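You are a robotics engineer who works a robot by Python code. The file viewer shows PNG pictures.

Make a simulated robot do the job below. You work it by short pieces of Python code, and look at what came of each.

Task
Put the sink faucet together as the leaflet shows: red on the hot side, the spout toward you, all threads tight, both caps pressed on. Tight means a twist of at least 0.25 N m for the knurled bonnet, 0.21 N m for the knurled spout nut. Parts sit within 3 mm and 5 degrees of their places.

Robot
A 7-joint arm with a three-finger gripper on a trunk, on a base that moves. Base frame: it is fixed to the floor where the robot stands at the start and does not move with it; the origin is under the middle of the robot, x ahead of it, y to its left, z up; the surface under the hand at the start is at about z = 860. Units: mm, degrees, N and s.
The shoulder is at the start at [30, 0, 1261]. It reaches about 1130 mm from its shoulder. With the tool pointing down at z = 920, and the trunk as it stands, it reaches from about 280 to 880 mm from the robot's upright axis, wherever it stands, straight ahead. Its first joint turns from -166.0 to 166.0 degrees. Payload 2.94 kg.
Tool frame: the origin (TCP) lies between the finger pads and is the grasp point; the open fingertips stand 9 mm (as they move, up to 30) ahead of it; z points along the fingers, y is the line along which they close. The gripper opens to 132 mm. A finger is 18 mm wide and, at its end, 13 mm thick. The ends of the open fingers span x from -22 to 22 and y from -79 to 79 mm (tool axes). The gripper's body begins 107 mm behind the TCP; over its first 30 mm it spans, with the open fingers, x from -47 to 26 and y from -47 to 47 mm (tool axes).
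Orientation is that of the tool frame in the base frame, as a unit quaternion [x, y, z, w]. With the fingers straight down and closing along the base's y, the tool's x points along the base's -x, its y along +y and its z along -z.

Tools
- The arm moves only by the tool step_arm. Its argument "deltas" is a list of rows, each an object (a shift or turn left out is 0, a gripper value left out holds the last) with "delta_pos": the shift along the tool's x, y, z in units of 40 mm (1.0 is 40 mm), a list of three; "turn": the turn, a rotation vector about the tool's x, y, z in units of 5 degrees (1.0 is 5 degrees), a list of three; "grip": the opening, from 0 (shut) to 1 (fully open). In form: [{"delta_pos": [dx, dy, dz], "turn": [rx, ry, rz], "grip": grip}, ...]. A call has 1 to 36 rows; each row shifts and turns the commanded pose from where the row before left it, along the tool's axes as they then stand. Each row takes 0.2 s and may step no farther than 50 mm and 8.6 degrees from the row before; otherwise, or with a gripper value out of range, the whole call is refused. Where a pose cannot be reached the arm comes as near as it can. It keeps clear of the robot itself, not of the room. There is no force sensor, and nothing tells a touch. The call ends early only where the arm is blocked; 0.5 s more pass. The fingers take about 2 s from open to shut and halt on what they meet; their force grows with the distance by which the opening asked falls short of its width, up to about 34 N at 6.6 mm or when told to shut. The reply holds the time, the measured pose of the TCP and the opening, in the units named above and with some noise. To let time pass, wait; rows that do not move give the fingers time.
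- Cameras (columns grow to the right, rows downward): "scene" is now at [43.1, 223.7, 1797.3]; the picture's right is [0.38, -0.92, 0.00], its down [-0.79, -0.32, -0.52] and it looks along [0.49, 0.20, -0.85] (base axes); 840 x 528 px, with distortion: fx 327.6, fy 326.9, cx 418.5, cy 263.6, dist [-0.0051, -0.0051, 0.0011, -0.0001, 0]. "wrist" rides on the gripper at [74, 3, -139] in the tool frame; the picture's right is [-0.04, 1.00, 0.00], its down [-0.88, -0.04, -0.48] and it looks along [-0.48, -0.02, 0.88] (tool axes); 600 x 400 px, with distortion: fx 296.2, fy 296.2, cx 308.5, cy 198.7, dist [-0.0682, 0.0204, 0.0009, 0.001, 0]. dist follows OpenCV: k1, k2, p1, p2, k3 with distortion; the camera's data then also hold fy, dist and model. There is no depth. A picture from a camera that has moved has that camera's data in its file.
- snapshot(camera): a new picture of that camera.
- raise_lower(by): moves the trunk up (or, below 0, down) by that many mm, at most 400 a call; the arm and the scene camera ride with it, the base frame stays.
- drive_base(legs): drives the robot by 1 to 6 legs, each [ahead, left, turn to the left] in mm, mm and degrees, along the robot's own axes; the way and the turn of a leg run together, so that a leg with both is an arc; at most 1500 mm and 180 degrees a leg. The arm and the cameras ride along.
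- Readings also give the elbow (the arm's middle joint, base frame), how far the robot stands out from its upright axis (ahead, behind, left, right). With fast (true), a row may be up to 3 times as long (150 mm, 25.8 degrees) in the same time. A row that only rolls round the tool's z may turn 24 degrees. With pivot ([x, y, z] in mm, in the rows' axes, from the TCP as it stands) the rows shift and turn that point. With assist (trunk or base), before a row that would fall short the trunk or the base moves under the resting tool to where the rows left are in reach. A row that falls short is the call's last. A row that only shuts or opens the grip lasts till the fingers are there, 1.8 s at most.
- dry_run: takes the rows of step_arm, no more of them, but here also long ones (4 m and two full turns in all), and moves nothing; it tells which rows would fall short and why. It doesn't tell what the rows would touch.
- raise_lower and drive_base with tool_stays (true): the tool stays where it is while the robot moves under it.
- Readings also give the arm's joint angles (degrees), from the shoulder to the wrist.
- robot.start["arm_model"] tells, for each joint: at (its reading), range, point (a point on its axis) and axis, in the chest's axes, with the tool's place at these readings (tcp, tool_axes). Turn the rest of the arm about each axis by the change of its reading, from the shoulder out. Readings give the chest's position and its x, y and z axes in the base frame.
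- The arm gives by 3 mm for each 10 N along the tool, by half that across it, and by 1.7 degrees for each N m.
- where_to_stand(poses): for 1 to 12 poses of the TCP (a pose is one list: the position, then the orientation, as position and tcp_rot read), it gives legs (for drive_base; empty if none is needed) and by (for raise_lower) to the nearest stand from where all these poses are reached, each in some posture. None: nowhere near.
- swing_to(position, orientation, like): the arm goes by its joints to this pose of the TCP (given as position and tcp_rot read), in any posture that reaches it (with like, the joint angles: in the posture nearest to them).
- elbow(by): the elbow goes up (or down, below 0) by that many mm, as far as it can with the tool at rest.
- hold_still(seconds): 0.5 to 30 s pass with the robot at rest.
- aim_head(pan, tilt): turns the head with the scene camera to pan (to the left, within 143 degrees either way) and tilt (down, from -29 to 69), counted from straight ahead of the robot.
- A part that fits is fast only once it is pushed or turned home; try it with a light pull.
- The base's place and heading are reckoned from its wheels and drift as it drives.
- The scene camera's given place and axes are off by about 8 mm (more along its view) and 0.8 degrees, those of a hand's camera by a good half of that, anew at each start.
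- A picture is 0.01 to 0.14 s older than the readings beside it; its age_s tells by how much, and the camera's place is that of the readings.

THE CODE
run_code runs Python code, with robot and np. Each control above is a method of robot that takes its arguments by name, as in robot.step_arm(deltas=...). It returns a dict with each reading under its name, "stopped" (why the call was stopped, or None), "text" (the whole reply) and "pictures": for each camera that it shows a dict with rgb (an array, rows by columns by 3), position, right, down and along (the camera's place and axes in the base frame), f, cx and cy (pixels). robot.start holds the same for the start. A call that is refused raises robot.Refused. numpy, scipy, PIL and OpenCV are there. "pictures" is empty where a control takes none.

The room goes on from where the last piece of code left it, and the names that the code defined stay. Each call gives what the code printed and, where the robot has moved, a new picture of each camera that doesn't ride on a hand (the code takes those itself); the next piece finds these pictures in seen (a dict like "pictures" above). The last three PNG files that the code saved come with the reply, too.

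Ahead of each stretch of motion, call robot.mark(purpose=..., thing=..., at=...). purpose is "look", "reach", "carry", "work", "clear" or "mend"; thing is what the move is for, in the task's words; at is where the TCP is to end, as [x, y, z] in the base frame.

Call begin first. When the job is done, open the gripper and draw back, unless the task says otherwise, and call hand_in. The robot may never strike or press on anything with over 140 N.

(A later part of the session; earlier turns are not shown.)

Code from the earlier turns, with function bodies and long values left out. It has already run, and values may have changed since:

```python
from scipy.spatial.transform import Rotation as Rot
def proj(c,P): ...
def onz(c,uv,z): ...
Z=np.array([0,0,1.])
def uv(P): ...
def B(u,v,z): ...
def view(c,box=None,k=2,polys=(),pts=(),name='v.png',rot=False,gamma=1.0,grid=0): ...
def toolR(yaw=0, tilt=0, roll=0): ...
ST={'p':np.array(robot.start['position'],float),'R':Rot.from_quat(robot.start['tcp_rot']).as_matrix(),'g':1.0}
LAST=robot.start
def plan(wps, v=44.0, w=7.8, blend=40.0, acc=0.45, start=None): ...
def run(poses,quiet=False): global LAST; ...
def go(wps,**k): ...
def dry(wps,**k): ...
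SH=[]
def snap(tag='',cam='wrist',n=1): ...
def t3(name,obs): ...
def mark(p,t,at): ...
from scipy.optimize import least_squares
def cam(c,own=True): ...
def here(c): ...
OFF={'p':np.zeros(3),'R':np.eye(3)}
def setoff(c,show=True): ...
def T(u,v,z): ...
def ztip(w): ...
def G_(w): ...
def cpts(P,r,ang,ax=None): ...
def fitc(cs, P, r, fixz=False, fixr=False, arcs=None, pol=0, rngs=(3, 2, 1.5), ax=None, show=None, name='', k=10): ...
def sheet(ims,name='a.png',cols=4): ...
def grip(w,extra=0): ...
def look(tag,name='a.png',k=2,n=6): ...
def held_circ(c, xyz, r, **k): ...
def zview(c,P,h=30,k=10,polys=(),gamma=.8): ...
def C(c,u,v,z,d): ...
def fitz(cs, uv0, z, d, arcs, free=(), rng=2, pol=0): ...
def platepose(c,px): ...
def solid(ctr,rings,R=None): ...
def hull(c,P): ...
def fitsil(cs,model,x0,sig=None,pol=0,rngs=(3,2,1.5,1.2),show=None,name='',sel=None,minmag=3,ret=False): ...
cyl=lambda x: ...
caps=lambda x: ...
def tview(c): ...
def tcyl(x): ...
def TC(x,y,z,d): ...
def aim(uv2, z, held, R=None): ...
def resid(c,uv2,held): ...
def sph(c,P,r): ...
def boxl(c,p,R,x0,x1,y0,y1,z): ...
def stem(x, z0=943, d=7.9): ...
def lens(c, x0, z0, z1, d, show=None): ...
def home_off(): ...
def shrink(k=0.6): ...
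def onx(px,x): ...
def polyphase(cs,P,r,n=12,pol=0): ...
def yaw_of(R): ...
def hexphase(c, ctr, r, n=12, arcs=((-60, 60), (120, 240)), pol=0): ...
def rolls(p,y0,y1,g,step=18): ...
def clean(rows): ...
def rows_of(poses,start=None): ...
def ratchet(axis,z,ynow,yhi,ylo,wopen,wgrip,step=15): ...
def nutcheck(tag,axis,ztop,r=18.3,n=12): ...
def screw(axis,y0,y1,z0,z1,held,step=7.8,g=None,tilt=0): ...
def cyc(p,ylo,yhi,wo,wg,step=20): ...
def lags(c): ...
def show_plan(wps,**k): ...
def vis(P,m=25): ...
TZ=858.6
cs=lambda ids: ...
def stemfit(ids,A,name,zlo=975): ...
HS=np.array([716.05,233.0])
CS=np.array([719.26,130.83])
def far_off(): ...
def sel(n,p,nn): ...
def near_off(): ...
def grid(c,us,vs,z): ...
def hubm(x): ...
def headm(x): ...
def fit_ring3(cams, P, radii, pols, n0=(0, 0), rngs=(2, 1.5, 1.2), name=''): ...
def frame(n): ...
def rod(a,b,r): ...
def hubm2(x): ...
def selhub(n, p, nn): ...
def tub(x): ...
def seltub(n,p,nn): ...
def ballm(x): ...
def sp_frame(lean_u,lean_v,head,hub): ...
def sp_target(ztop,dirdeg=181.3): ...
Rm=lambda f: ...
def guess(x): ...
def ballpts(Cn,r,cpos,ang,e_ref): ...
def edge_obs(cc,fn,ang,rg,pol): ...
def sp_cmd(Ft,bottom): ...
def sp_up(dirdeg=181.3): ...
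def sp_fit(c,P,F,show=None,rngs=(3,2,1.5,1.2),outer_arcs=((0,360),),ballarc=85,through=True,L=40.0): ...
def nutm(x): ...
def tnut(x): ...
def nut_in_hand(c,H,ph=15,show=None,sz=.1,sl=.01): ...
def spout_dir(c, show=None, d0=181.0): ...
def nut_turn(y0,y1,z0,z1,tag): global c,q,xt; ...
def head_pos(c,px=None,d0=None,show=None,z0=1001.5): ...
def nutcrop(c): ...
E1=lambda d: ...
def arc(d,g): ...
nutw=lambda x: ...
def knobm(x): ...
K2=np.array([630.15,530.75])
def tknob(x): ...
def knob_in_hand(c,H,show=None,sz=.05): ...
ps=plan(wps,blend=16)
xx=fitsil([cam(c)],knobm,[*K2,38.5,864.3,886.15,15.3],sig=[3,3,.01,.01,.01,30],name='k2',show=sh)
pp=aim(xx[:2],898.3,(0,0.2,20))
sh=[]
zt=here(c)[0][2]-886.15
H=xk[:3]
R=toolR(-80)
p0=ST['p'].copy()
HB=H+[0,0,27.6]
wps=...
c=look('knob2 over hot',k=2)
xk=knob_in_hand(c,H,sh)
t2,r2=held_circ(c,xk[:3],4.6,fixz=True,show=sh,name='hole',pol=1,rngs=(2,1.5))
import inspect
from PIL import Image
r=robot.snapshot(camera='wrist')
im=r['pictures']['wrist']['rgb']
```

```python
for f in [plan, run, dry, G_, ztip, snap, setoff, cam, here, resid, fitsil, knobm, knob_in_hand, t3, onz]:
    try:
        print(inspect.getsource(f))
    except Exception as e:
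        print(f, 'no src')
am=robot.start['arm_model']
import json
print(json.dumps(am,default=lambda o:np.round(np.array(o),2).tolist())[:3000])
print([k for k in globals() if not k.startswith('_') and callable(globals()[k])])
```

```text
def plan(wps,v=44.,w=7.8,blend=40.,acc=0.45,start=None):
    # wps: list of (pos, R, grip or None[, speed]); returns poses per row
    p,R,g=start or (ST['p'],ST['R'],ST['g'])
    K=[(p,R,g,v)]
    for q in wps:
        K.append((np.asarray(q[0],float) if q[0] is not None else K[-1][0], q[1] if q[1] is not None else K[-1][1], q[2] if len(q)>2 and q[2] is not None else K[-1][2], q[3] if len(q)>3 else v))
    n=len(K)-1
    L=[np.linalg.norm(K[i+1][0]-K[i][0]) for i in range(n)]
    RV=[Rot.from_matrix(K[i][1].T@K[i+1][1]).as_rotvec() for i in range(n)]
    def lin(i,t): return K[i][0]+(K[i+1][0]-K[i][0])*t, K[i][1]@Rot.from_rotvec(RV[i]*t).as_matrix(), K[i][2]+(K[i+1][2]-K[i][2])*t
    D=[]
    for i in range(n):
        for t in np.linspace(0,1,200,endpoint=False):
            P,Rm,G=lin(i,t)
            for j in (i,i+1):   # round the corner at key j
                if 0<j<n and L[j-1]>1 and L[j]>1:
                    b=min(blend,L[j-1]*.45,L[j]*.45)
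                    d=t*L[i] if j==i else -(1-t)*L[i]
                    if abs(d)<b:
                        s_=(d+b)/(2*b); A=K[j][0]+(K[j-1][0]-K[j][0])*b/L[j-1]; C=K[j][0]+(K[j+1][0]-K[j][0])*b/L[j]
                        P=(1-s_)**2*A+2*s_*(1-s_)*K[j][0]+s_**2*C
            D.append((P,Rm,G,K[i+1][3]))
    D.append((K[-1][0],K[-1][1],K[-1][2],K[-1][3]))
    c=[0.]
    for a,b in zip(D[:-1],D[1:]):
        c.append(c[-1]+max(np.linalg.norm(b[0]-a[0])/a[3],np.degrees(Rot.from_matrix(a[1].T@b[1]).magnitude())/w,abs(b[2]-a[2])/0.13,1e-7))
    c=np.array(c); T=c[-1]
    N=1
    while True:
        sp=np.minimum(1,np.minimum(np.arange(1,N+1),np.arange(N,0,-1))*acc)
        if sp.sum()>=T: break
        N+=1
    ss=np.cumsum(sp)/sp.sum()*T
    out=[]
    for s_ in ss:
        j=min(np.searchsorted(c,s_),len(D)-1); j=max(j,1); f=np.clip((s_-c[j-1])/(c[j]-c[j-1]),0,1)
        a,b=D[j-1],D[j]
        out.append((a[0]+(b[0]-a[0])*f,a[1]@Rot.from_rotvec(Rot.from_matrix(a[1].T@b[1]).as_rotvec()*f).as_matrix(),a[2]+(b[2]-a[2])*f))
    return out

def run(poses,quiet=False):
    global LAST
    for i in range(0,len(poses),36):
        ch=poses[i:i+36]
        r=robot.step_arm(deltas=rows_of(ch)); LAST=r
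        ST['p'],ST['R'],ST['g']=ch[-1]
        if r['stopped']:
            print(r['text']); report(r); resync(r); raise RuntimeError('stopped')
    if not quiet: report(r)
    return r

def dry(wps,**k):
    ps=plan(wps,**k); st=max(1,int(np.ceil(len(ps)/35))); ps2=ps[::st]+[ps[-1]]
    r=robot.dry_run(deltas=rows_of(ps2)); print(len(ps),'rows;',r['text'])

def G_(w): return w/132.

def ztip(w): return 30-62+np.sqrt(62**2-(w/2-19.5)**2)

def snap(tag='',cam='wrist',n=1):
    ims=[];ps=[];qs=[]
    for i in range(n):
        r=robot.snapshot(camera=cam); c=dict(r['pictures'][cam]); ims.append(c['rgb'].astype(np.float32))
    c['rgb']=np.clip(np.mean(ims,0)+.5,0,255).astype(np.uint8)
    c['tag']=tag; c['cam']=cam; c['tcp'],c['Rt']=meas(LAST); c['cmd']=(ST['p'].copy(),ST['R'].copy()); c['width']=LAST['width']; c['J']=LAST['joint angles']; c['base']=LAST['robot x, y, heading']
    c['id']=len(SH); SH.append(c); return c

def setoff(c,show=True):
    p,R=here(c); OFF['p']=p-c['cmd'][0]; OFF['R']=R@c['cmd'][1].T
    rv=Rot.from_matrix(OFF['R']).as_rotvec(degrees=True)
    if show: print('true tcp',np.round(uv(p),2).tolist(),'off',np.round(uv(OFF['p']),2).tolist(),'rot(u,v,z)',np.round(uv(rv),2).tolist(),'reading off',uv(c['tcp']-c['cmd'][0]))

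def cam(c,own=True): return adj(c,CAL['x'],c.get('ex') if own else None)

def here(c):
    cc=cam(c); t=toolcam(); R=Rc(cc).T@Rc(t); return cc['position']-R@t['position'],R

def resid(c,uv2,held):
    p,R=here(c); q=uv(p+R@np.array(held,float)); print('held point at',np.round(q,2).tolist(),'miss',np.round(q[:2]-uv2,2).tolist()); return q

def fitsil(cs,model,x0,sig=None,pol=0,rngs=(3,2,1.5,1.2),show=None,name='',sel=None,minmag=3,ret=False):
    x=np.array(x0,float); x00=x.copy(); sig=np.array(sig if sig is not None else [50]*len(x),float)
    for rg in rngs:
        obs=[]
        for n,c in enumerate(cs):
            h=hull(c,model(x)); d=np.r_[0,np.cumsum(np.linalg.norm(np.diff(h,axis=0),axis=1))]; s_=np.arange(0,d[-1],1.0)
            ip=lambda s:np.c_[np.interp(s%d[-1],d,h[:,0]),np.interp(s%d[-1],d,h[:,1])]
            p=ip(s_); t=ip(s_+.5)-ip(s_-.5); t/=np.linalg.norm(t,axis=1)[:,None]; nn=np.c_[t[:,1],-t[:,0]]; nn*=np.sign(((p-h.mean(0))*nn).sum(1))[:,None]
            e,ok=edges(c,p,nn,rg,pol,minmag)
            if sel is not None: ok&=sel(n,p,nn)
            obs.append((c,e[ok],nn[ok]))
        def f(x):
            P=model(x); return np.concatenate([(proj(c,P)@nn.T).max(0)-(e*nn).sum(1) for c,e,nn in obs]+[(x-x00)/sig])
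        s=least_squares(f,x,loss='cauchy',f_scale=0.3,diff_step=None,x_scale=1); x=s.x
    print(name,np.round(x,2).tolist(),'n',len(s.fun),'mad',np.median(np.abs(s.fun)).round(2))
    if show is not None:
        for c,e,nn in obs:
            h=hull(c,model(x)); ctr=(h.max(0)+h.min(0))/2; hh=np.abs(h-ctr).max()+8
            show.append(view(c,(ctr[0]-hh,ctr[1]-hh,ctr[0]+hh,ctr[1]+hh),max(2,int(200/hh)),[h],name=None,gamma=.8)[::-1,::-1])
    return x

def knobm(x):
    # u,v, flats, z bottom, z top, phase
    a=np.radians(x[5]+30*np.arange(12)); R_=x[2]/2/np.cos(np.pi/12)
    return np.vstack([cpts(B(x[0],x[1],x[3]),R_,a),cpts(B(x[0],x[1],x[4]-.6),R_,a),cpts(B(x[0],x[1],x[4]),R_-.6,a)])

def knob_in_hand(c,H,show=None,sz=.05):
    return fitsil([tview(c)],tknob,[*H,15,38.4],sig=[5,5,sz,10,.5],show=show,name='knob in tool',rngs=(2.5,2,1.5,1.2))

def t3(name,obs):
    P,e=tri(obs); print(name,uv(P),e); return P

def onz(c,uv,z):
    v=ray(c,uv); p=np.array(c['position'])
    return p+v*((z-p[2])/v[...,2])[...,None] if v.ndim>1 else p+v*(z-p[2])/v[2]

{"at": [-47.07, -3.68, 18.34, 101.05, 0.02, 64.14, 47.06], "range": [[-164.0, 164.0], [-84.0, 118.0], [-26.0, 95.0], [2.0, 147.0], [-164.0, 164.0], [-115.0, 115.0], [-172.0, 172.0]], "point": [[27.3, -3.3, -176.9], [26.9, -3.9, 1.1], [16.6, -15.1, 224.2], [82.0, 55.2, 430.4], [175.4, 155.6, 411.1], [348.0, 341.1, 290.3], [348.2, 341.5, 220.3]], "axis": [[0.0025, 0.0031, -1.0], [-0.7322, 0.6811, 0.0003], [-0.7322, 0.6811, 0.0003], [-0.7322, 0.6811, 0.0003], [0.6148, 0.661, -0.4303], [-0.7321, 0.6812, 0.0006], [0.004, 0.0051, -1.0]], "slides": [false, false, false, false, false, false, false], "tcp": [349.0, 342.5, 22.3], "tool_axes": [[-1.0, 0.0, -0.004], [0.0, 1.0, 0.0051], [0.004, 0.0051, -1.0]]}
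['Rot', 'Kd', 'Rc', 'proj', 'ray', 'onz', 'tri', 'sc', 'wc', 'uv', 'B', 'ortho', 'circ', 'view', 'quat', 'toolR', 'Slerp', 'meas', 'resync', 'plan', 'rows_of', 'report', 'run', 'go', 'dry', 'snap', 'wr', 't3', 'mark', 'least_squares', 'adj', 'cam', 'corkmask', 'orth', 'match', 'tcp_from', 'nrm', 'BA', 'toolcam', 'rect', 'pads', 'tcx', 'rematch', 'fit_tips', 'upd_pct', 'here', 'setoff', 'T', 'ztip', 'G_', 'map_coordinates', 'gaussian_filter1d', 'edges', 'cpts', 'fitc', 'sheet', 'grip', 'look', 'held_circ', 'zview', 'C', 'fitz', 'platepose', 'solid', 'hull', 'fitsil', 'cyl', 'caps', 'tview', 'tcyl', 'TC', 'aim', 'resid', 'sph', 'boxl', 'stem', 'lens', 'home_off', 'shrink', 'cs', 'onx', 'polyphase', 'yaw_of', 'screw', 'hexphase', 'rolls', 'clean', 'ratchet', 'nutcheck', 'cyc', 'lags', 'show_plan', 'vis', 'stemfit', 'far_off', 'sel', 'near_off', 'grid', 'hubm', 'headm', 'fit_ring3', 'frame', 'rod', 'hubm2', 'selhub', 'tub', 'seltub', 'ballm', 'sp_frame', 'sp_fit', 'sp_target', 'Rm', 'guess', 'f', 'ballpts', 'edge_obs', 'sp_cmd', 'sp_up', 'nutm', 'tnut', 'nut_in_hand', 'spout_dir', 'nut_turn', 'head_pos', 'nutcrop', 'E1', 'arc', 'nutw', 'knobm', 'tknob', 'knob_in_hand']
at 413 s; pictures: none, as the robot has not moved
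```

```python
AM=robot.start['arm_model']; A0=np.array(AM['at']); AP=np.array(AM['point']); AX=np.array(AM['axis']); AX/=np.linalg.norm(AX,axis=1)[:,None]; ARNG=np.array(AM['range'])
def chest(r=None):
    r=r or LAST; return np.array(r['chest position']),np.array(r['chest axes']).T
def FK(q,ch=None):
    cp,cR=ch or chest(); R=np.eye(3); t=np.zeros(3); pts=[]
    for i in range(7):
        pts.append(cp+cR@(R@AP[i]+t))
        Ri=Rot.from_rotvec(AX[i]*np.radians(q[i]-A0[i])).as_matrix()
        t=R@(AP[i]-Ri@AP[i])+t; R=R@Ri
    return cp+cR@(R@np.array(AM['tcp'])+t), cR@R@np.array(AM['tool_axes']).T, np.array(pts)
p,R,pts=FK(LAST['joint angles']); print(p,LAST['position'],np.round(Rot.from_matrix(R).as_quat(),3)); print(np.round([uv(x) for x in pts]))
def IK(p,R,q0,ch=None,w=0.02):
    def f(q):
        a,b,_=FK(q,ch); return np.r_[a-p,Rot.from_matrix(b@R.T).as_rotvec()*300,(q-q0)*w]
    s=least_squares(f,np.clip(q0,ARNG[:,0]+1.1,ARNG[:,1]-1.1),bounds=(ARNG[:,0]+1,ARNG[:,1]-1))
    return s.x,np.linalg.norm(s.fun[:6])
def track(poses,q0=None,ch=None):
    q=np.array(q0 if q0 is not None else LAST['joint angles'],float); out=[]
    for P in poses:
        q,e=IK(P[0],P[1],q,ch); out.append((q,e))
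    return out
# where is the knob
cS=snap('knob dropped scene',cam='scene',n=6)
print(uv(onz(cS,np.array([485.0,324.3]),886.2)))
c=SH[168]; view(c,(260,0,345,40),k=12,name='a.png',grid=10)
for yaw in (-90,-60,-30,0,30,60,90):
    for tilt in (45,25,-45,-65):
        for K in ((700,350),(640,400)):
            R=toolR(yaw,tilt); P=B(*K,892)
            ps=plan([(B(*K,1030),toolR(yaw),None),(P,R,None)],v=120,w=20)
            q,e=track(ps)[-1]; print(yaw,tilt,K,np.round(q).tolist(),round(e,1),'wrist',np.round(uv(FK(q)[2][5])).tolist())
```

```text
[ 486.5  570.7 1039.7] [488.2, 574.6, 1038.5] [0.4 0.9 0.  0. ]
[[ 273.  171. 1078.]
 [ 273.  171. 1256.]
 [ 279.  171. 1479.]
 [ 450.  194. 1627.]
 [ 557.  209. 1541.]
 [ 712.  230. 1308.]
 [ 713.  230. 1238.]]
[684.6 347.  886.2]
-90 45 (700, 350) [-41.0, 36.0, 41.0, 79.0, -37.0, 63.0, 160.0] 0.0 wrist [700.0, 540.0, 1082.0]
-90 45 (640, 400) [-49.0, 36.0, 40.0, 81.0, -32.0, 63.0, 164.0] 0.0 wrist [640.0, 590.0, 1082.0]
-90 25 (700, 350) [-34.0, 24.0, 45.0, 87.0, -31.0, 42.0, 151.0] 0.0 wrist [700.0, 463.0, 1135.0]
-90 25 (640, 400) [-43.0, 24.0, 45.0, 90.0, -27.0, 42.0, 157.0] 0.0 wrist [640.0, 513.0, 1135.0]
-90 -45 (700, 350) [2.0, 6.0, 78.0, 76.0, 71.0, 48.0, 26.0] 0.0 wrist [700.0, 160.0, 1081.0]
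-90 -45 (640, 400) [-6.0, -9.0, 94.0, 76.0, 76.0, 46.0, 28.0] 0.0 wrist [640.0, 210.0, 1081.0]
-90 -65 (700, 350) [9.0, 20.0, 77.0, 69.0, 76.0, 68.0, 15.0] 0.0 wrist [700.0, 107.0, 1005.0]
-90 -65 (640, 400) [2.0, 6.0, 94.0, 68.0, 82.0, 66.0, 14.0] 0.0 wrist [640.0, 157.0, 1005.0]
-60 45 (700, 350) [-46.0, 20.0, 61.0, 80.0, -59.0, 53.0, 157.0] 0.0 wrist [605.0, 514.0, 1082.0]
-60 45 (640, 400) [-55.0, 23.0, 57.0, 83.0, -52.0, 54.0, 160.0] 0.0 wrist [545.0, 564.0, 1082.0]
-60 25 (700, 350) [-37.0, 12.0, 61.0, 86.0, -48.0, 35.0, 140.0] 0.0 wrist [643.0, 448.0, 1135.0]
-60 25 (640, 400) [-46.0, 12.0, 58.0, 90.0, -44.0, 36.0, 146.0] 0.0 wrist [583.0, 498.0, 1135.0]
-60 -45 (700, 350) [-2.0, 29.0, 49.0, 81.0, 48.0, 57.0, 22.0] 0.0 wrist [795.0, 186.0, 1081.0]
-60 -45 (640, 400) [-8.0, 20.0, 60.0, 83.0, 55.0, 53.0, 20.0] 0.0 wrist [735.0, 236.0, 1081.0]
-60 -65 (700, 350) [3.0, 43.0, 46.0, 73.0, 51.0, 76.0, 16.0] 0.0 wrist [821.0, 140.0, 1005.0]
-60 -65 (640, 400) [-2.0, 34.0, 57.0, 75.0, 57.0, 72.0, 13.0] 0.0 wrist [761.0, 190.0, 1005.0]
-30 45 (700, 350) [-46.0, -8.0, 94.0, 74.0, -82.0, 44.0, 150.0] 0.0 wrist [536.0, 445.0, 1082.0]
-30 45 (640, 400) [-58.0, -5.0, 89.0, 76.0, -74.0, 47.0, 154.0] 0.0 wrist [476.0, 495.0, 1082.0]
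-30 25 (700, 350) [-36.0, -10.0, 86.0, 78.0, -59.0, 27.0, 119.0] 0.0 wrist [602.0, 407.0, 1135.0]
-30 25 (640, 400) [-47.0, -9.0, 83.0, 83.0, -57.0, 29.0, 129.0] 0.0 wrist [542.0, 457.0, 1135.0]
-30 -45 (700, 350) [-8.0, 42.0, 35.0, 77.0, 28.0, 67.0, 17.0] 0.0 wrist [864.0, 255.0, 1081.0]
-30 -45 (640, 400) [-14.0, 35.0, 41.0, 82.0, 34.0, 62.0, 17.0] 0.0 wrist [804.0, 305.0, 1081.0]
-30 -65 (700, 350) [-5.0, 56.0, 30.0, 66.0, 31.0, 88.0, 16.0] 0.0 wrist [910.0, 228.0, 1005.0]
-30 -65 (640, 400) [-10.0, 50.0, 37.0, 72.0, 36.0, 82.0, 14.0] 0.0 wrist [850.0, 278.0, 1005.0]
0 45 (700, 350) [-37.0, -16.0, 94.0, 89.0, -133.0, 36.0, 167.0] 0.0 wrist [510.0, 350.0, 1082.0]
0 45 (640, 400) [-52.0, -16.0, 94.0, 90.0, -117.0, 39.0, 165.0] 0.0 wrist [450.0, 400.0, 1082.0]
0 25 (700, 350) [-30.0, -21.0, 94.0, 81.0, -75.0, 13.0, 102.0] 0.1 wrist [587.0, 350.0, 1135.0]
0 25 (640, 400) [-42.0, -23.0, 94.0, 85.0, -74.0, 17.0, 113.0] 0.0 wrist [527.0, 400.0, 1135.0]
0 -45 (700, 350) [-16.0, 48.0, 29.0, 72.0, 12.0, 75.0, 9.0] 0.0 wrist [890.0, 350.0, 1081.0]
0 -45 (640, 400) [-22.0, 43.0, 33.0, 78.0, 17.0, 70.0, 10.0] 0.0 wrist [830.0, 400.0, 1081.0]
0 -65 (700, 350) [-15.0, 64.0, 22.0, 59.0, 14.0, 98.0, 8.0] 0.0 wrist [943.0, 350.0, 1005.0]
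0 -65 (640, 400) [-20.0, 59.0, 27.0, 66.0, 19.0, 92.0, 10.0] 0.0 wrist [883.0, 400.0, 1005.0]
30 45 (700, 350) [-18.0, -9.0, 86.0, 97.0, -14.0, -39.0, 2.0] 0.0 wrist [536.0, 255.0, 1082.0]
30 45 (640, 400) [-33.0, 6.0, 69.0, 112.0, 3.0, -52.0, 0.0] 0.0 wrist [476.0, 305.0, 1082.0]
30 25 (700, 350) [-20.0, 3.0, 63.0, 104.0, -16.0, -15.0, 7.0] 0.0 wrist [602.0, 293.0, 1135.0]
30 25 (640, 400) [-33.0, 9.0, 53.0, 114.0, 3.0, -22.0, -1.0] 0.0 wrist [542.0, 343.0, 1135.0]
30 -45 (700, 350) [-25.0, 50.0, 27.0, 71.0, -4.0, 77.0, -3.0] 0.0 wrist [864.0, 445.0, 1082.0]
30 -45 (640, 400) [-31.0, 46.0, 30.0, 76.0, 1.0, 74.0, 1.0] 0.0 wrist [804.0, 495.0, 1081.0]
30 -65 (700, 350) [-25.0, 66.0, 20.0, 58.0, -4.0, 100.0, -3.0] 0.0 wrist [910.0, 471.0, 1005.0]
30 -65 (640, 400) [-31.0, 62.0, 23.0, 63.0, 1.0, 96.0, 1.0] 0.0 wrist [850.0, 521.0, 1005.0]
60 45 (700, 350) [-2.0, -13.0, 94.0, 83.0, 106.0, 38.0, -158.0] 0.0 wrist [605.0, 186.0, 1081.0]
60 45 (640, 400) [-13.0, -17.0, 94.0, 92.0, 124.0, 38.0, -167.0] 0.0 wrist [545.0, 236.0, 1081.0]
60 25 (700, 350) [-12.0, -19.0, 94.0, 78.0, 63.0, 20.0, -107.0] 0.0 wrist [643.0, 252.0, 1135.0]
60 25 (640, 400) [-23.0, -24.0, 94.0, 86.0, 78.0, 15.0, -112.0] 0.0 wrist [583.0, 302.0, 1135.0]
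60 -45 (700, 350) [-33.0, 46.0, 31.0, 74.0, -20.0, 72.0, -13.0] 0.0 wrist [795.0, 514.0, 1082.0]
60 -45 (640, 400) [-40.0, 44.0, 32.0, 77.0, -15.0, 71.0, -9.0] 0.0 wrist [735.0, 564.0, 1082.0]
60 -65 (700, 350) [-35.0, 61.0, 25.0, 62.0, -22.0, 94.0, -12.0] 0.0 wrist [822.0, 560.0, 1005.0]
60 -65 (640, 400) [-42.0, 60.0, 26.0, 65.0, -16.0, 93.0, -9.0] 0.0 wrist [762.0, 610.0, 1005.0]
90 45 (700, 350) [2.0, 6.0, 79.0, 75.0, 70.0, 49.0, -153.0] 0.0 wrist [700.0, 160.0, 1081.0]
90 45 (640, 400) [-6.0, -9.0, 94.0, 76.0, 76.0, 46.0, -152.0] 0.0 wrist [640.0, 210.0, 1081.0]
90 25 (700, 350) [-9.0, 1.0, 74.0, 82.0, 54.0, 31.0, -130.0] 0.0 wrist [700.0, 237.0, 1135.0]
90 25 (640, 400) [-17.0, -13.0, 87.0, 81.0, 57.0, 29.0, -125.0] 0.0 wrist [640.0, 287.0, 1135.0]
90 -45 (700, 350) [-41.0, 37.0, 41.0, 79.0, -37.0, 62.0, -20.0] 0.0 wrist [700.0, 540.0, 1082.0]
90 -45 (640, 400) [-49.0, 37.0, 40.0, 81.0, -32.0, 63.0, -16.0] 0.0 wrist [640.0, 590.0, 1082.0]
90 -65 (700, 350) [-45.0, 51.0, 36.0, 70.0, -41.0, 82.0, -16.0] 0.0 wrist [700.0, 593.0, 1005.0]
90 -65 (640, 400) [-52.0, 51.0, 34.0, 72.0, -34.0, 83.0, -14.0] 0.0 wrist [640.0, 643.0, 1005.0]
at 413 s; pictures: a.png
```

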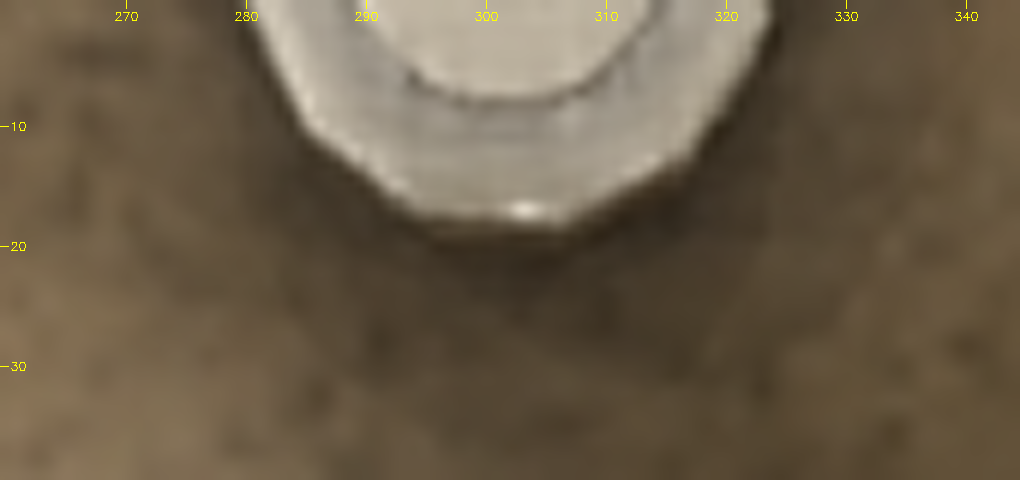

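```python
c=cam(SH[168])
for px in [(284.8,9.8),(294.5,17.3),(306.3,18.2),(317.3,12.6),(323.8,1.5)]:
    print(np.round(uv(onz(c,np.array(px),880.3)),1))
Q=np.array([uv(onz(c,np.array(px),880.3))[:2] for px in [(284.8,9.8),(294.5,17.3),(306.3,18.2),(317.3,12.6),(323.8,1.5)]])
def ff(x): 
    a=np.radians(x[2]+30*np.arange(5)); return (Q-x[:2]-19.7*np.c_[np.cos(a),np.sin(a)]).ravel()
s=least_squares(ff,[690,350,-125]); print(s.x,np.round(s.fun,1))
K0=s.x[:2]; y0=(s.x[2]+15-90)%30; print('yaw',y0)
def hold(Pw,R,h): return np.asarray(Pw)-R@np.array(h,float)     # true TCP that puts tool point h on Pw
H1=(-3.5,.3,29.2); H2=(3,.3,24)
R1=toolR(y0,20); P1=hold(B(*K0,869.6),R1,H1)
R2=toolR(22,-69); K1=np.array([690,352]); P2=hold(B(*K1,877.8),R2,H1)
R3=toolR(22,45); P3=hold(B(*K1,877.8),R3,H2)
R4=toolR(70,-45); P4=hold(B(*HS[:2],1018),R4,H2)
for P in (P1,P2,P3,P4): print(np.round(uv(P),1))
home_off(); OFF['p']=B(5.2,2.6,2.6)-B(0,0,0); o=OFF['p']
W=[(B(700,315,1035)-o,toolR(-35,6),G_(45)),(P1-R1[:,2]*45-o,R1,G_(52)),(P1-o,R1,None),(P1+Z*25-o,R1,None),(P2+Z*20-o,R2,None),(P2-o,R2,None),(P2+Z*25-o,R2,None),(P3+Z*25-o,R3,None),(P3-o,R3,None),(P3+Z*40-o,R3,None),(P4+B(0,90,15)-B(0,0,0)-o,R4,None),(P4-o,R4,None)]
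dry(W)
ps=plan(W); tr=track(ps)
for (P,R,g),(q,e) in list(zip(ps,tr))[::3]: print(np.round(uv(P)).tolist(),np.round(q).tolist(),round(e,1),np.round(uv(FK(q)[2][5])).tolist())
```

```text
[681.4 333.5 880.3]
[690.5 328.8 880.3]
[701.  329.4 880.3]
[710.  334.9 880.3]
[714.4 344.1 880.3]
[ 695.   348.1 -132.2] [-0.3 -0.  -0.3 -0.1 -0.  -0.   0.4  0.   0.2  0.1]
yaw 2.8149554535147274
[681.7 347.2 895.8]
[714.2 361.5 891.5]
[676.3 346.2 896.9]
[ 722.9  250.8 1032.8]
57 rows; would fall short: row 24, 25, 26, 27, 28, 29, 30 (row 24: the arm can't take that pose from this posture; short by 8.0 mm and 6.0 degrees; another posture of the arm reaches the last pose; with assist the robot looks for a place from which the rows are in reach)
[711.0, 236.0, 1036.0] [-9.0, 2.0, 37.0, 108.0, -1.0, 33.0, 86.0] 0.0 [709.0, 238.0, 1304.0]
[702.0, 277.0, 1034.0] [-16.0, 1.0, 38.0, 109.0, -6.0, 31.0, 75.0] 0.0 [691.0, 288.0, 1302.0]
[691.0, 312.0, 1019.0] [-22.0, 0.0, 40.0, 110.0, -13.0, 26.0, 65.0] 0.0 [662.0, 328.0, 1285.0]
[672.0, 333.0, 968.0] [-27.0, -8.0, 58.0, 106.0, -39.0, 14.0, 75.0] 0.0 [602.0, 341.0, 1227.0]
[678.0, 345.0, 913.0] [-28.0, -18.0, 83.0, 91.0, -57.0, 10.0, 81.0] 0.0 [586.0, 341.0, 1165.0]
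[685.0, 348.0, 916.0] [-24.0, 16.0, 43.0, 100.0, -5.0, 25.0, 22.0] 0.0 [694.0, 363.0, 1183.0]
[693.0, 352.0, 914.0] [-23.0, 31.0, 35.0, 85.0, 1.0, 54.0, 10.0] 0.0 [800.0, 393.0, 1156.0]
[701.0, 355.0, 911.0] [-22.0, 50.0, 27.0, 69.0, 1.0, 82.0, 5.0] 0.0 [888.0, 425.0, 1091.0]
[709.0, 359.0, 899.0] [-23.0, 71.0, 18.0, 53.0, 1.0, 107.0, 1.0] 0.0 [941.0, 453.0, 995.0]
[702.0, 356.0, 914.0] [-23.0, 52.0, 25.0, 68.0, 1.0, 85.0, 1.0] 0.0 [893.0, 433.0, 1086.0]
[695.0, 353.0, 916.0] [-23.0, 33.0, 33.0, 84.0, 0.0, 56.0, 1.0] 0.0 [808.0, 399.0, 1154.0]
[687.0, 350.0, 917.0] [-23.0, 17.0, 42.0, 100.0, -0.0, 26.0, 1.0] 0.0 [705.0, 357.0, 1184.0]
[680.0, 347.0, 918.0] [-24.0, 6.0, 51.0, 112.0, 5.0, -7.0, -4.0] 0.0 [598.0, 314.0, 1171.0]
[674.0, 345.0, 917.0] [-24.0, 1.0, 65.0, 115.0, 2.0, -44.0, -0.0] 0.0 [507.0, 277.0, 1115.0]
[677.0, 343.0, 947.0] [-24.0, -2.0, 58.0, 119.0, 4.0, -30.0, -8.0] 0.0 [532.0, 287.0, 1165.0]
[687.0, 342.0, 973.0] [-26.0, 24.0, 8.0, 136.0, 53.0, -7.0, -67.0] 0.1 [610.0, 333.0, 1229.0]
[698.0, 340.0, 998.0] [-30.0, 36.0, -11.0, 132.0, 149.0, -28.0, -171.0] 14.5 [672.0, 402.0, 1255.0]
[708.0, 338.0, 1022.0] [-36.0, 42.0, -11.0, 123.0, 146.0, -50.0, -171.0] 68.0 [687.0, 478.0, 1234.0]
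[718.0, 306.0, 1040.0] [-38.0, 47.0, -11.0, 121.0, 140.0, -63.0, -171.0] 114.9 [687.0, 494.0, 1195.0]
at 413 s; pictures: scene
```

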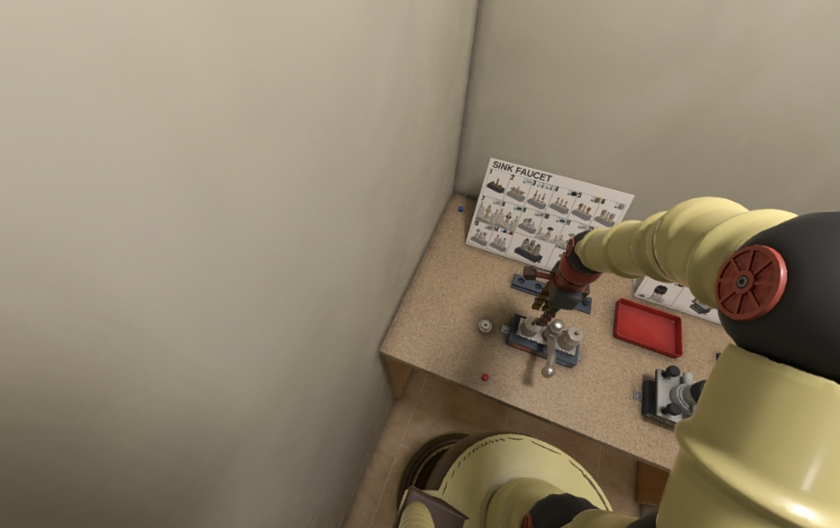

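```python
def planH(wps,h,**k):
    h=np.array(h,float); st=k.pop('start',None) or (ST['p'],ST['R'],ST['g'])
    ps=plan(wps,start=(st[0]+st[1]@h,st[1],st[2]),**k); return [(p-R@h,R,g) for p,R,g in ps]
def dryP(ps):
    st=max(1,int(np.ceil(len(ps)/35))); ps2=ps[::st]+[ps[-1]]
    print(len(ps),'rows;',robot.dry_run(deltas=rows_of(ps2))['text'])
y1=y0+30; R1=toolR(y1,20); P1=hold(B(*K0,869.6),R1,H1)
Wa=[(B(698,325,1030)-o,toolR(-15,2),G_(46)),(P1-R1[:,2]*95-o,toolR(y1-8,15),G_(52)),(P1-R1[:,2]*42-o,R1,None)]
ps=plan(Wa,v=36)
for (P,R,g),(q,e) in list(zip(ps,track(ps))): print(np.round(uv(P+o)).tolist(),round(yaw_of(R)),np.round(q).tolist(),round(e,1))
last=ps[-1]
rest=plan([(P1-o,R1,None)],start=last)
rest+=planH([(B(*K0,895)-o,toolR(y1-3,12),None),(B(*K1,895)-o,toolR(22,-60),None),(B(*K1,877.8)-o,R2,None),(B(*K1,890)-o,toolR(22,-55),None),(B(*K1,890)-o,toolR(22,40),None),(B(*K1,878)-o,R3,None),(B(*K1,910)-o,toolR(22,35),None),(B(700,345,990)-o,toolR(22,-20),None),(B(710,300,1030)-o,toolR(55,-40),None),(B(*HS[:2],1025)-o,R4,None)],H1,start=rest[-1])
dryP(ps+rest)
```

```text
[716.0, 237.0, 1038.0] -77 [-8.0, 2.0, 37.0, 107.0, -0.0, 33.0, 85.0] 0.0
[714.0, 247.0, 1038.0] -70 [-10.0, 2.0, 38.0, 108.0, -1.0, 33.0, 80.0] 0.0
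[712.0, 258.0, 1037.0] -62 [-11.0, 2.0, 38.0, 108.0, -1.0, 33.0, 74.0] 0.0
[710.0, 268.0, 1035.0] -55 [-13.0, 2.0, 38.0, 108.0, -1.0, 32.0, 69.0] 0.0
[708.0, 279.0, 1034.0] -47 [-14.0, 2.0, 38.0, 108.0, -2.0, 32.0, 63.0] 0.0
[705.0, 290.0, 1033.0] -40 [-16.0, 2.0, 38.0, 108.0, -2.0, 32.0, 57.0] 0.0
[703.0, 300.0, 1032.0] -32 [-17.0, 2.0, 38.0, 108.0, -2.0, 31.0, 51.0] 0.0
[700.0, 309.0, 1030.0] -25 [-18.0, 2.0, 38.0, 108.0, -2.0, 31.0, 45.0] 0.0
[696.0, 316.0, 1027.0] -17 [-19.0, 2.0, 38.0, 108.0, -2.0, 30.0, 39.0] 0.0
[691.0, 321.0, 1022.0] -10 [-20.0, 1.0, 39.0, 110.0, -3.0, 27.0, 34.0] 0.0
[685.0, 324.0, 1016.0] -3 [-21.0, -0.0, 40.0, 112.0, -4.0, 23.0, 28.0] 0.0
[678.0, 324.0, 1008.0] 4 [-21.0, -2.0, 42.0, 114.0, -5.0, 18.0, 22.0] 0.0
[671.0, 324.0, 1000.0] 11 [-21.0, -3.0, 43.0, 116.0, -4.0, 13.0, 14.0] 0.0
[665.0, 324.0, 992.0] 18 [-21.0, -3.0, 45.0, 117.0, -1.0, 8.0, 4.0] 0.0
[662.0, 325.0, 980.0] 26 [-21.0, -10.0, 56.0, 113.0, 11.0, 7.0, -15.0] 0.0
[667.0, 330.0, 950.0] 30 [-20.0, -23.0, 78.0, 99.0, 24.0, 8.0, -34.0] 0.0
[672.0, 333.0, 935.0] 33 [-19.0, -29.0, 88.0, 93.0, 29.0, 9.0, -42.0] 0.0
63 rows; every row is in reach
at 413 s; pictures: scene
```

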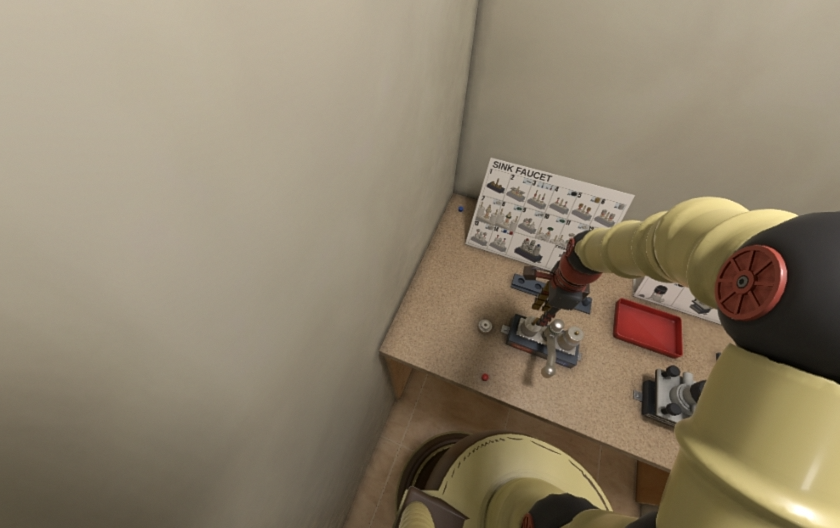

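```python
mark('mend','dropped knob',P1)
run(ps)
c=look('pre knob flip'); print(c['id'],c['J'])
```

```text
t 417.1 uvz [672.6 331.9 936.1] err(uvz) [5.9 1.6 3.4] rot err [-0.2, -0.36, -0.47] w 52.3 J [-19.0, -22.5, 78.1, 98.9, 36.8, 6.9, -49.1] stopped None
cam in tool [77.86, 2.41, -142.55] rot [0.43, -0.15, -0.36] table 858.55 sd [0.04, 0.04, 0.07, 0.0, 0.01, 0.01, 0.0] mad 0.17
  170 pre knob flip ex [0.72, -0.76, -0.34, 0.06, -0.03, -0.01] sd [0.08, 0.07, 0.07] links 1126
true tcp [672.99, 331.91, 935.9] off [6.3, 1.6, 3.19] rot(u,v,z) [-0.29, -0.28, -0.43] reading off [5.9 1.6 3.4]
170 [-19.0, -22.5, 78.1, 98.9, 36.8, 6.9, -49.1]
at 417 s; pictures: scene, a.png
```

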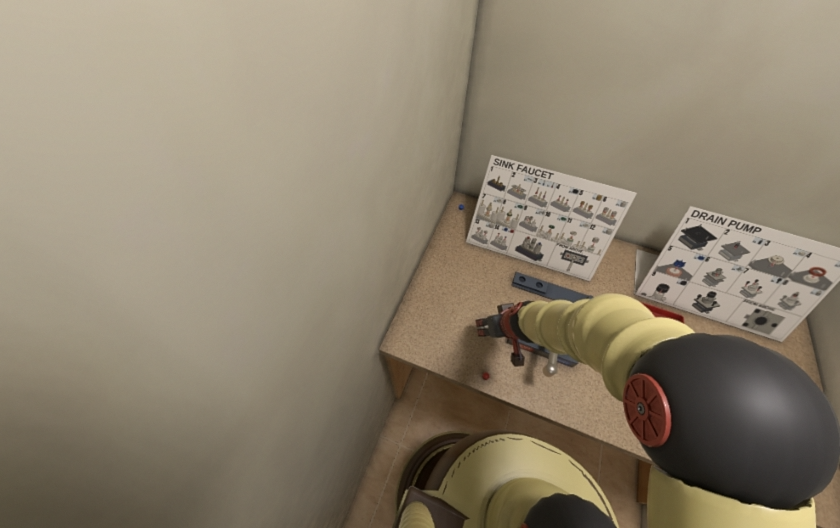

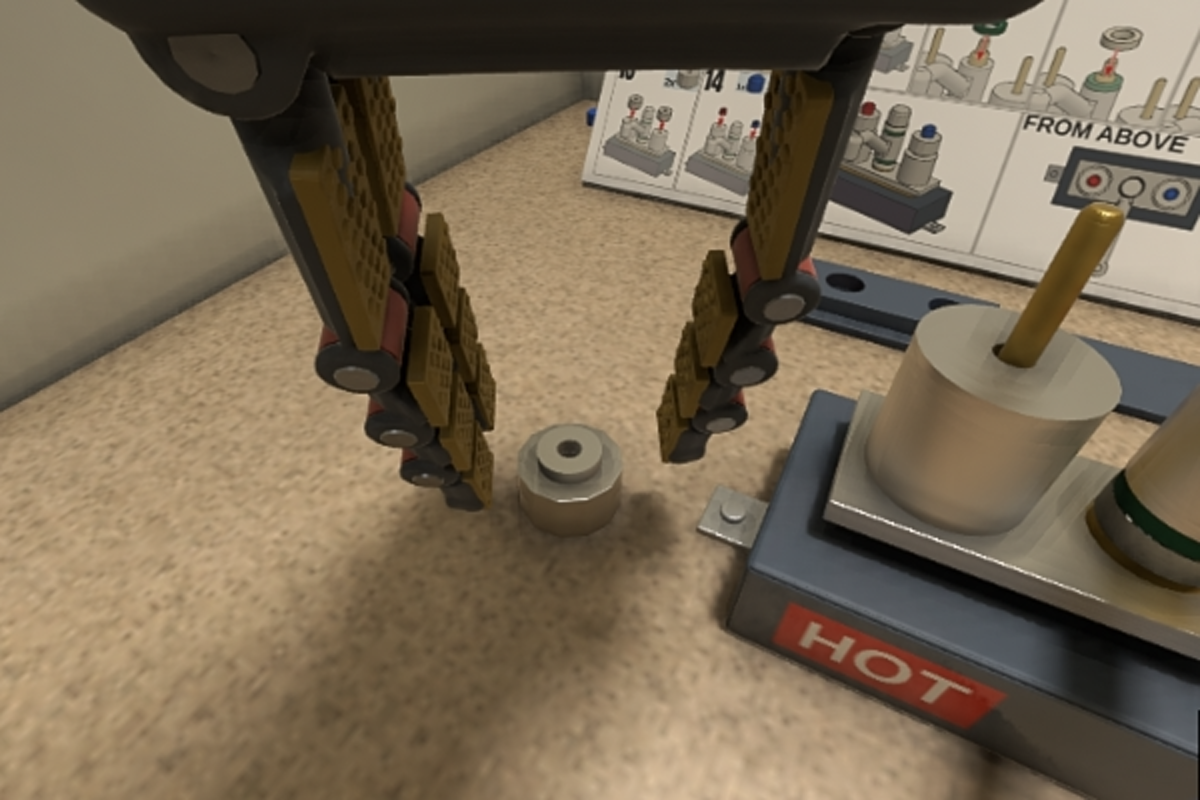

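```python
sh=[]
x=fitsil(cs([170]),knobm,[*K0,38.4,858.6,880.6,s.x[2]],sig=[5,5,.5,.05,.7,10],show=sh,name='knob',rngs=(2.5,2,1.5,1.2))
x2=fitsil(cs([170,168]),knobm,x,sig=[5,5,.5,.05,.7,10],show=sh,name='knob',rngs=(2,1.5,1.2),sel=lambda n,p,nn:p[:,1]>2)
cc=cam(c); 
top=knobm(x)[12:24]; top=np.vstack([top,top[:1]])
a=np.radians(np.arange(0,361,10))
sh.append(zview(cc,B(*x[:2],872),36,10,[proj(cc,top),proj(cc,cpts(B(*x[:2],886.2),12,a)),proj(cc,cpts(B(*x[:2],886.2),4.5,a))]))
sh.append(zview(cc,B(*x[:2],872),36,10))
Image.fromarray(np.hstack(sh[-2:])).save('a.png')
```

```text
knob [694.68, 348.24, 38.51, 858.6, 880.52, -131.72] n 181 mad 0.14
knob [694.57, 348.25, 38.51, 858.6, 880.72, -130.36] n 218 mad 0.13
at 417 s; pictures: a.png
```

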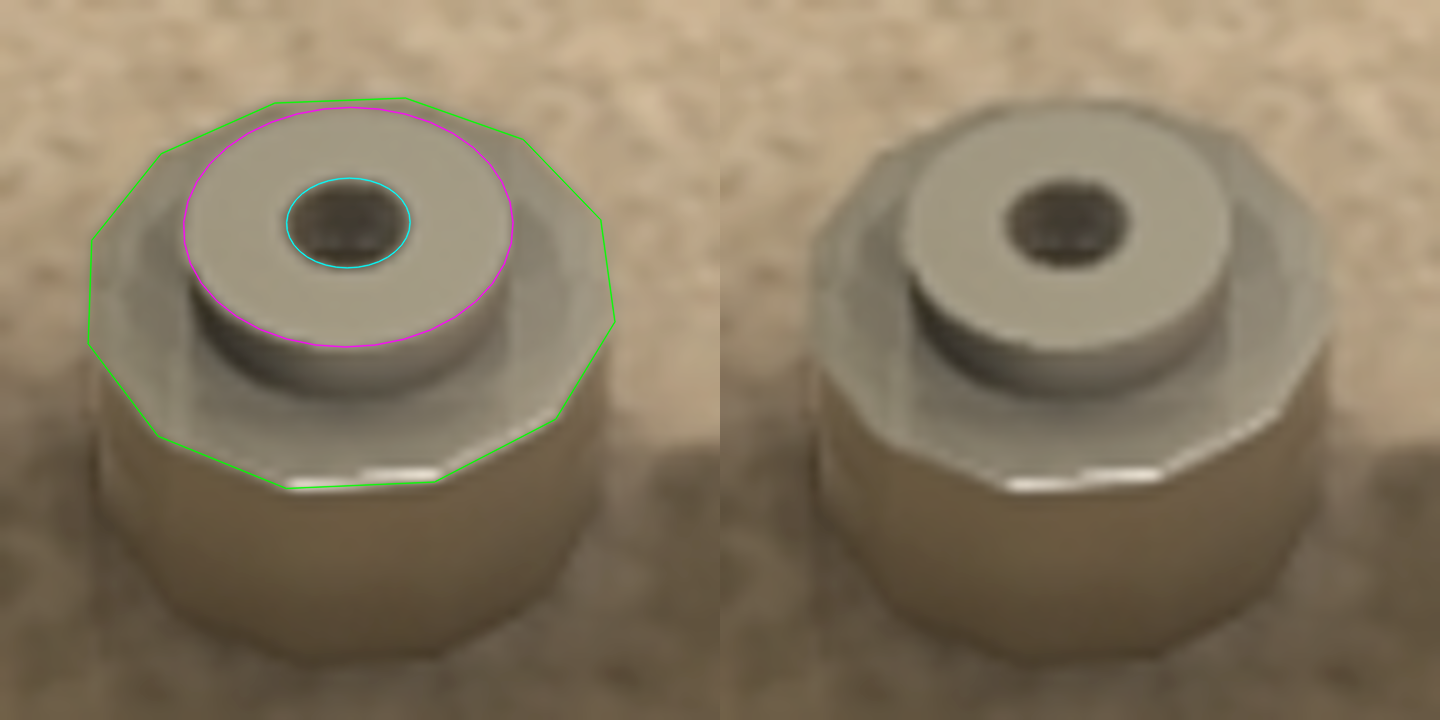

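```python
K0=np.array([694.65,348.25]); y1=34.0
def cmd(Pw,Rt,h):
    # command (p,R) that puts tool point h on Pw with true orientation Rt
    return hold(Pw,Rt,h)-OFF['p'], OFF['R'].T@Rt
R1=toolR(y1,20)
p,R=cmd(B(*K0,869.6+2.0),R1,H1)
go([(p,R,G_(50))],v=20)
c=look('knob flip around')
def intool(c,Pw):
    p,R=here(c); return R.T@(np.asarray(Pw)-p)
def lowest(c,w=None):
    p,R=here(c); w=w or c['width']; zt=ztip(w)
    return [round((p+R@np.array(h))[2]-TZ,1) for h in [(22,w/2,zt),(-22,w/2,zt),(9,-w/2,zt),(-9,-w/2,zt)]]
x=fitsil([cam(c)],knobm,[*K0,38.5,858.6,880.6,-131],sig=[5,5,.1,.05,.2,1],name='knob',rngs=(2,1.5,1.2))
print(intool(c,B(*K0,869.6)),lowest(c))
```

```text
t 418.8 uvz [682.8 340.3 898.2] err(uvz) [5.3 1.3 3.5] rot err [0.07, 0.07, -0.09] w 50.5 J [-18.8, -20.9, 85.8, 90.3, 46.4, 7.7, -60.6] stopped None
cam in tool [77.86, 2.41, -142.54] rot [0.43, -0.15, -0.36] table 858.55 sd [0.04, 0.04, 0.07, 0.0, 0.01, 0.01, 0.0] mad 0.17
  171 knob flip around ex [0.0, 0.1, -0.57, 0.05, -0.06, 0.03] sd [0.07, 0.07, 0.06] links 1209
true tcp [683.19, 340.42, 897.62] off [5.69, 1.44, 2.97] rot(u,v,z) [0.03, -0.13, -0.05] reading off [5.3 1.3 3.5]
knob [694.93, 348.56, 38.84, 858.6, 880.14, -130.97] n 204 mad 0.13
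[-3.4 -0.2 31.1] [np.float64(3.7), np.float64(18.8), np.float64(7.8), np.float64(14.0)]
at 419 s; pictures: scene, a.png
```

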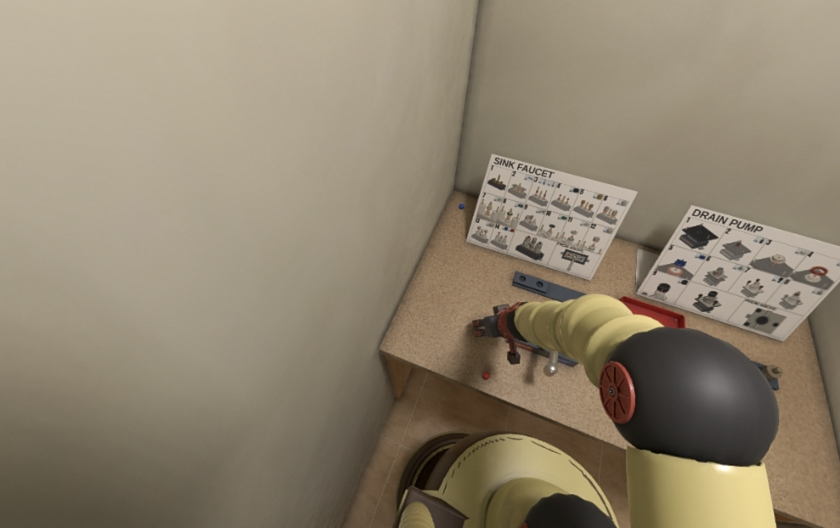

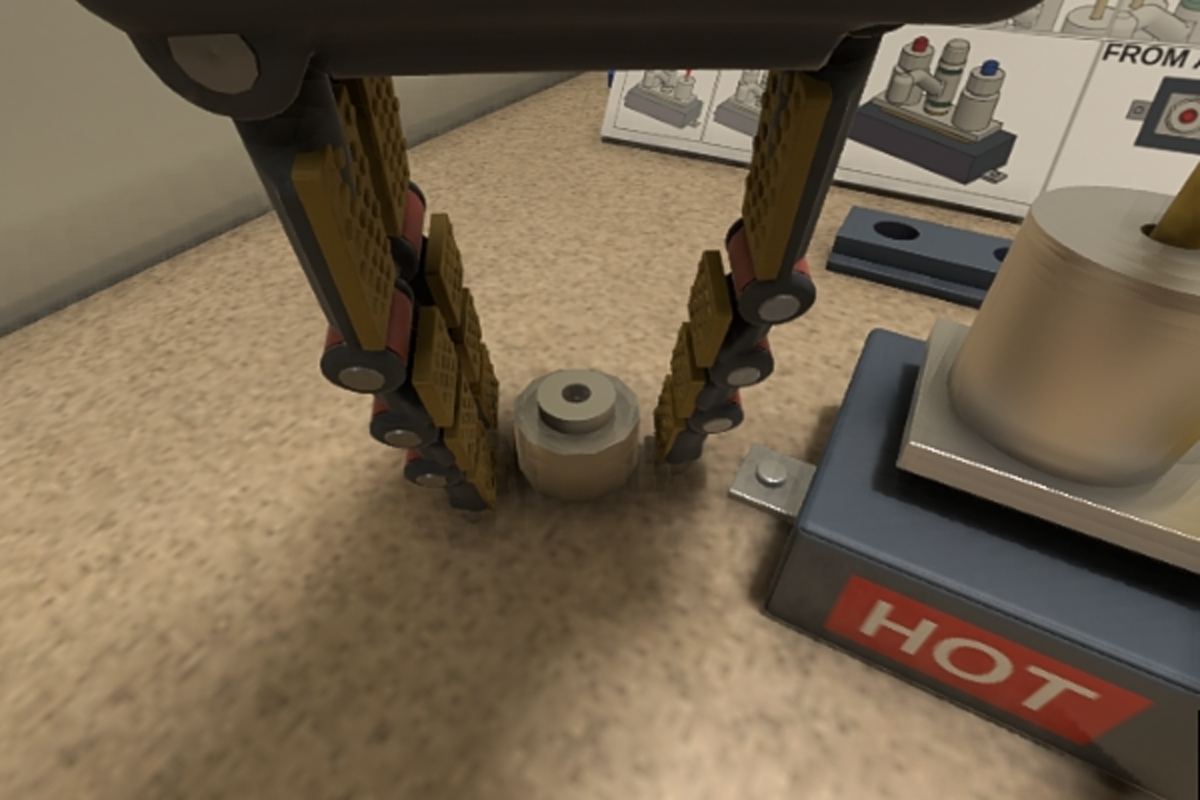

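```python
H1=(-3.8,.3,28.8)
p,R=cmd(B(*K0,869.6),R1,H1)
run([(p,R,G_(46)),(p,R,G_(40)),(p,R,0.)]); grip(0)
c=look('knob flip gripped')
print(intool(c,B(*K0,869.6)),lowest(c))
sh=[]
x=fitsil([cam(c)],knobm,[*K0,38.5,858.6,880.6,-131],sig=[5,5,.1,.05,.2,10],name='knob',rngs=(2,1.5,1.2),show=sh)
P,r=fitc([cam(c)],B(*K0,886.2),4.5,fixz=True,pol=1,rngs=(2.5,1.5,1.2),show=sh,name='bore')
print(intool(c,P)); sheet(sh,'b.png')
```

```text
t 420.1 uvz [683.2 340.  895.7] err(uvz) [5.2 1.  3.3] rot err [-0.15, -0.12, -0.23] w 38.4 J [-19.3, -19.3, 84.4, 90.9, 46.1, 6.6, -59.5] stopped None
t 420.4 uvz [683.1 340.1 895.7] err(uvz) [5.1 1.  3.3] rot err [-0.15, -0.12, -0.23] w 38.4 J [-19.3, -19.3, 84.4, 90.9, 46.1, 6.6, -59.5] stopped None
cam in tool [77.86, 2.4, -142.53] rot [0.43, -0.15, -0.36] table 858.55 sd [0.04, 0.04, 0.07, 0.0, 0.01, 0.01, 0.0] mad 0.17
  172 knob flip gripped ex [0.63, -0.37, -1.04, 0.04, -0.07, 0.03] sd [0.07, 0.07, 0.06] links 1318
true tcp [683.36, 340.48, 895.38] off [5.36, 1.43, 2.99] rot(u,v,z) [-0.19, -0.03, -0.2] reading off [5.1 1.  3.3]
[-4.2  0.2 28.9] [np.float64(1.1), np.float64(16.0), np.float64(5.6), np.float64(11.6)]
knob [694.96, 348.49, 38.66, 858.6, 880.44, -132.07] n 213 mad 0.13
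bore uvz [694.65, 348.23, 886.2] dia 8.95 n 74 mad 0.08
[-9.8  0.2 13.3]
at 420 s; pictures: scene, a.png, b.png
```

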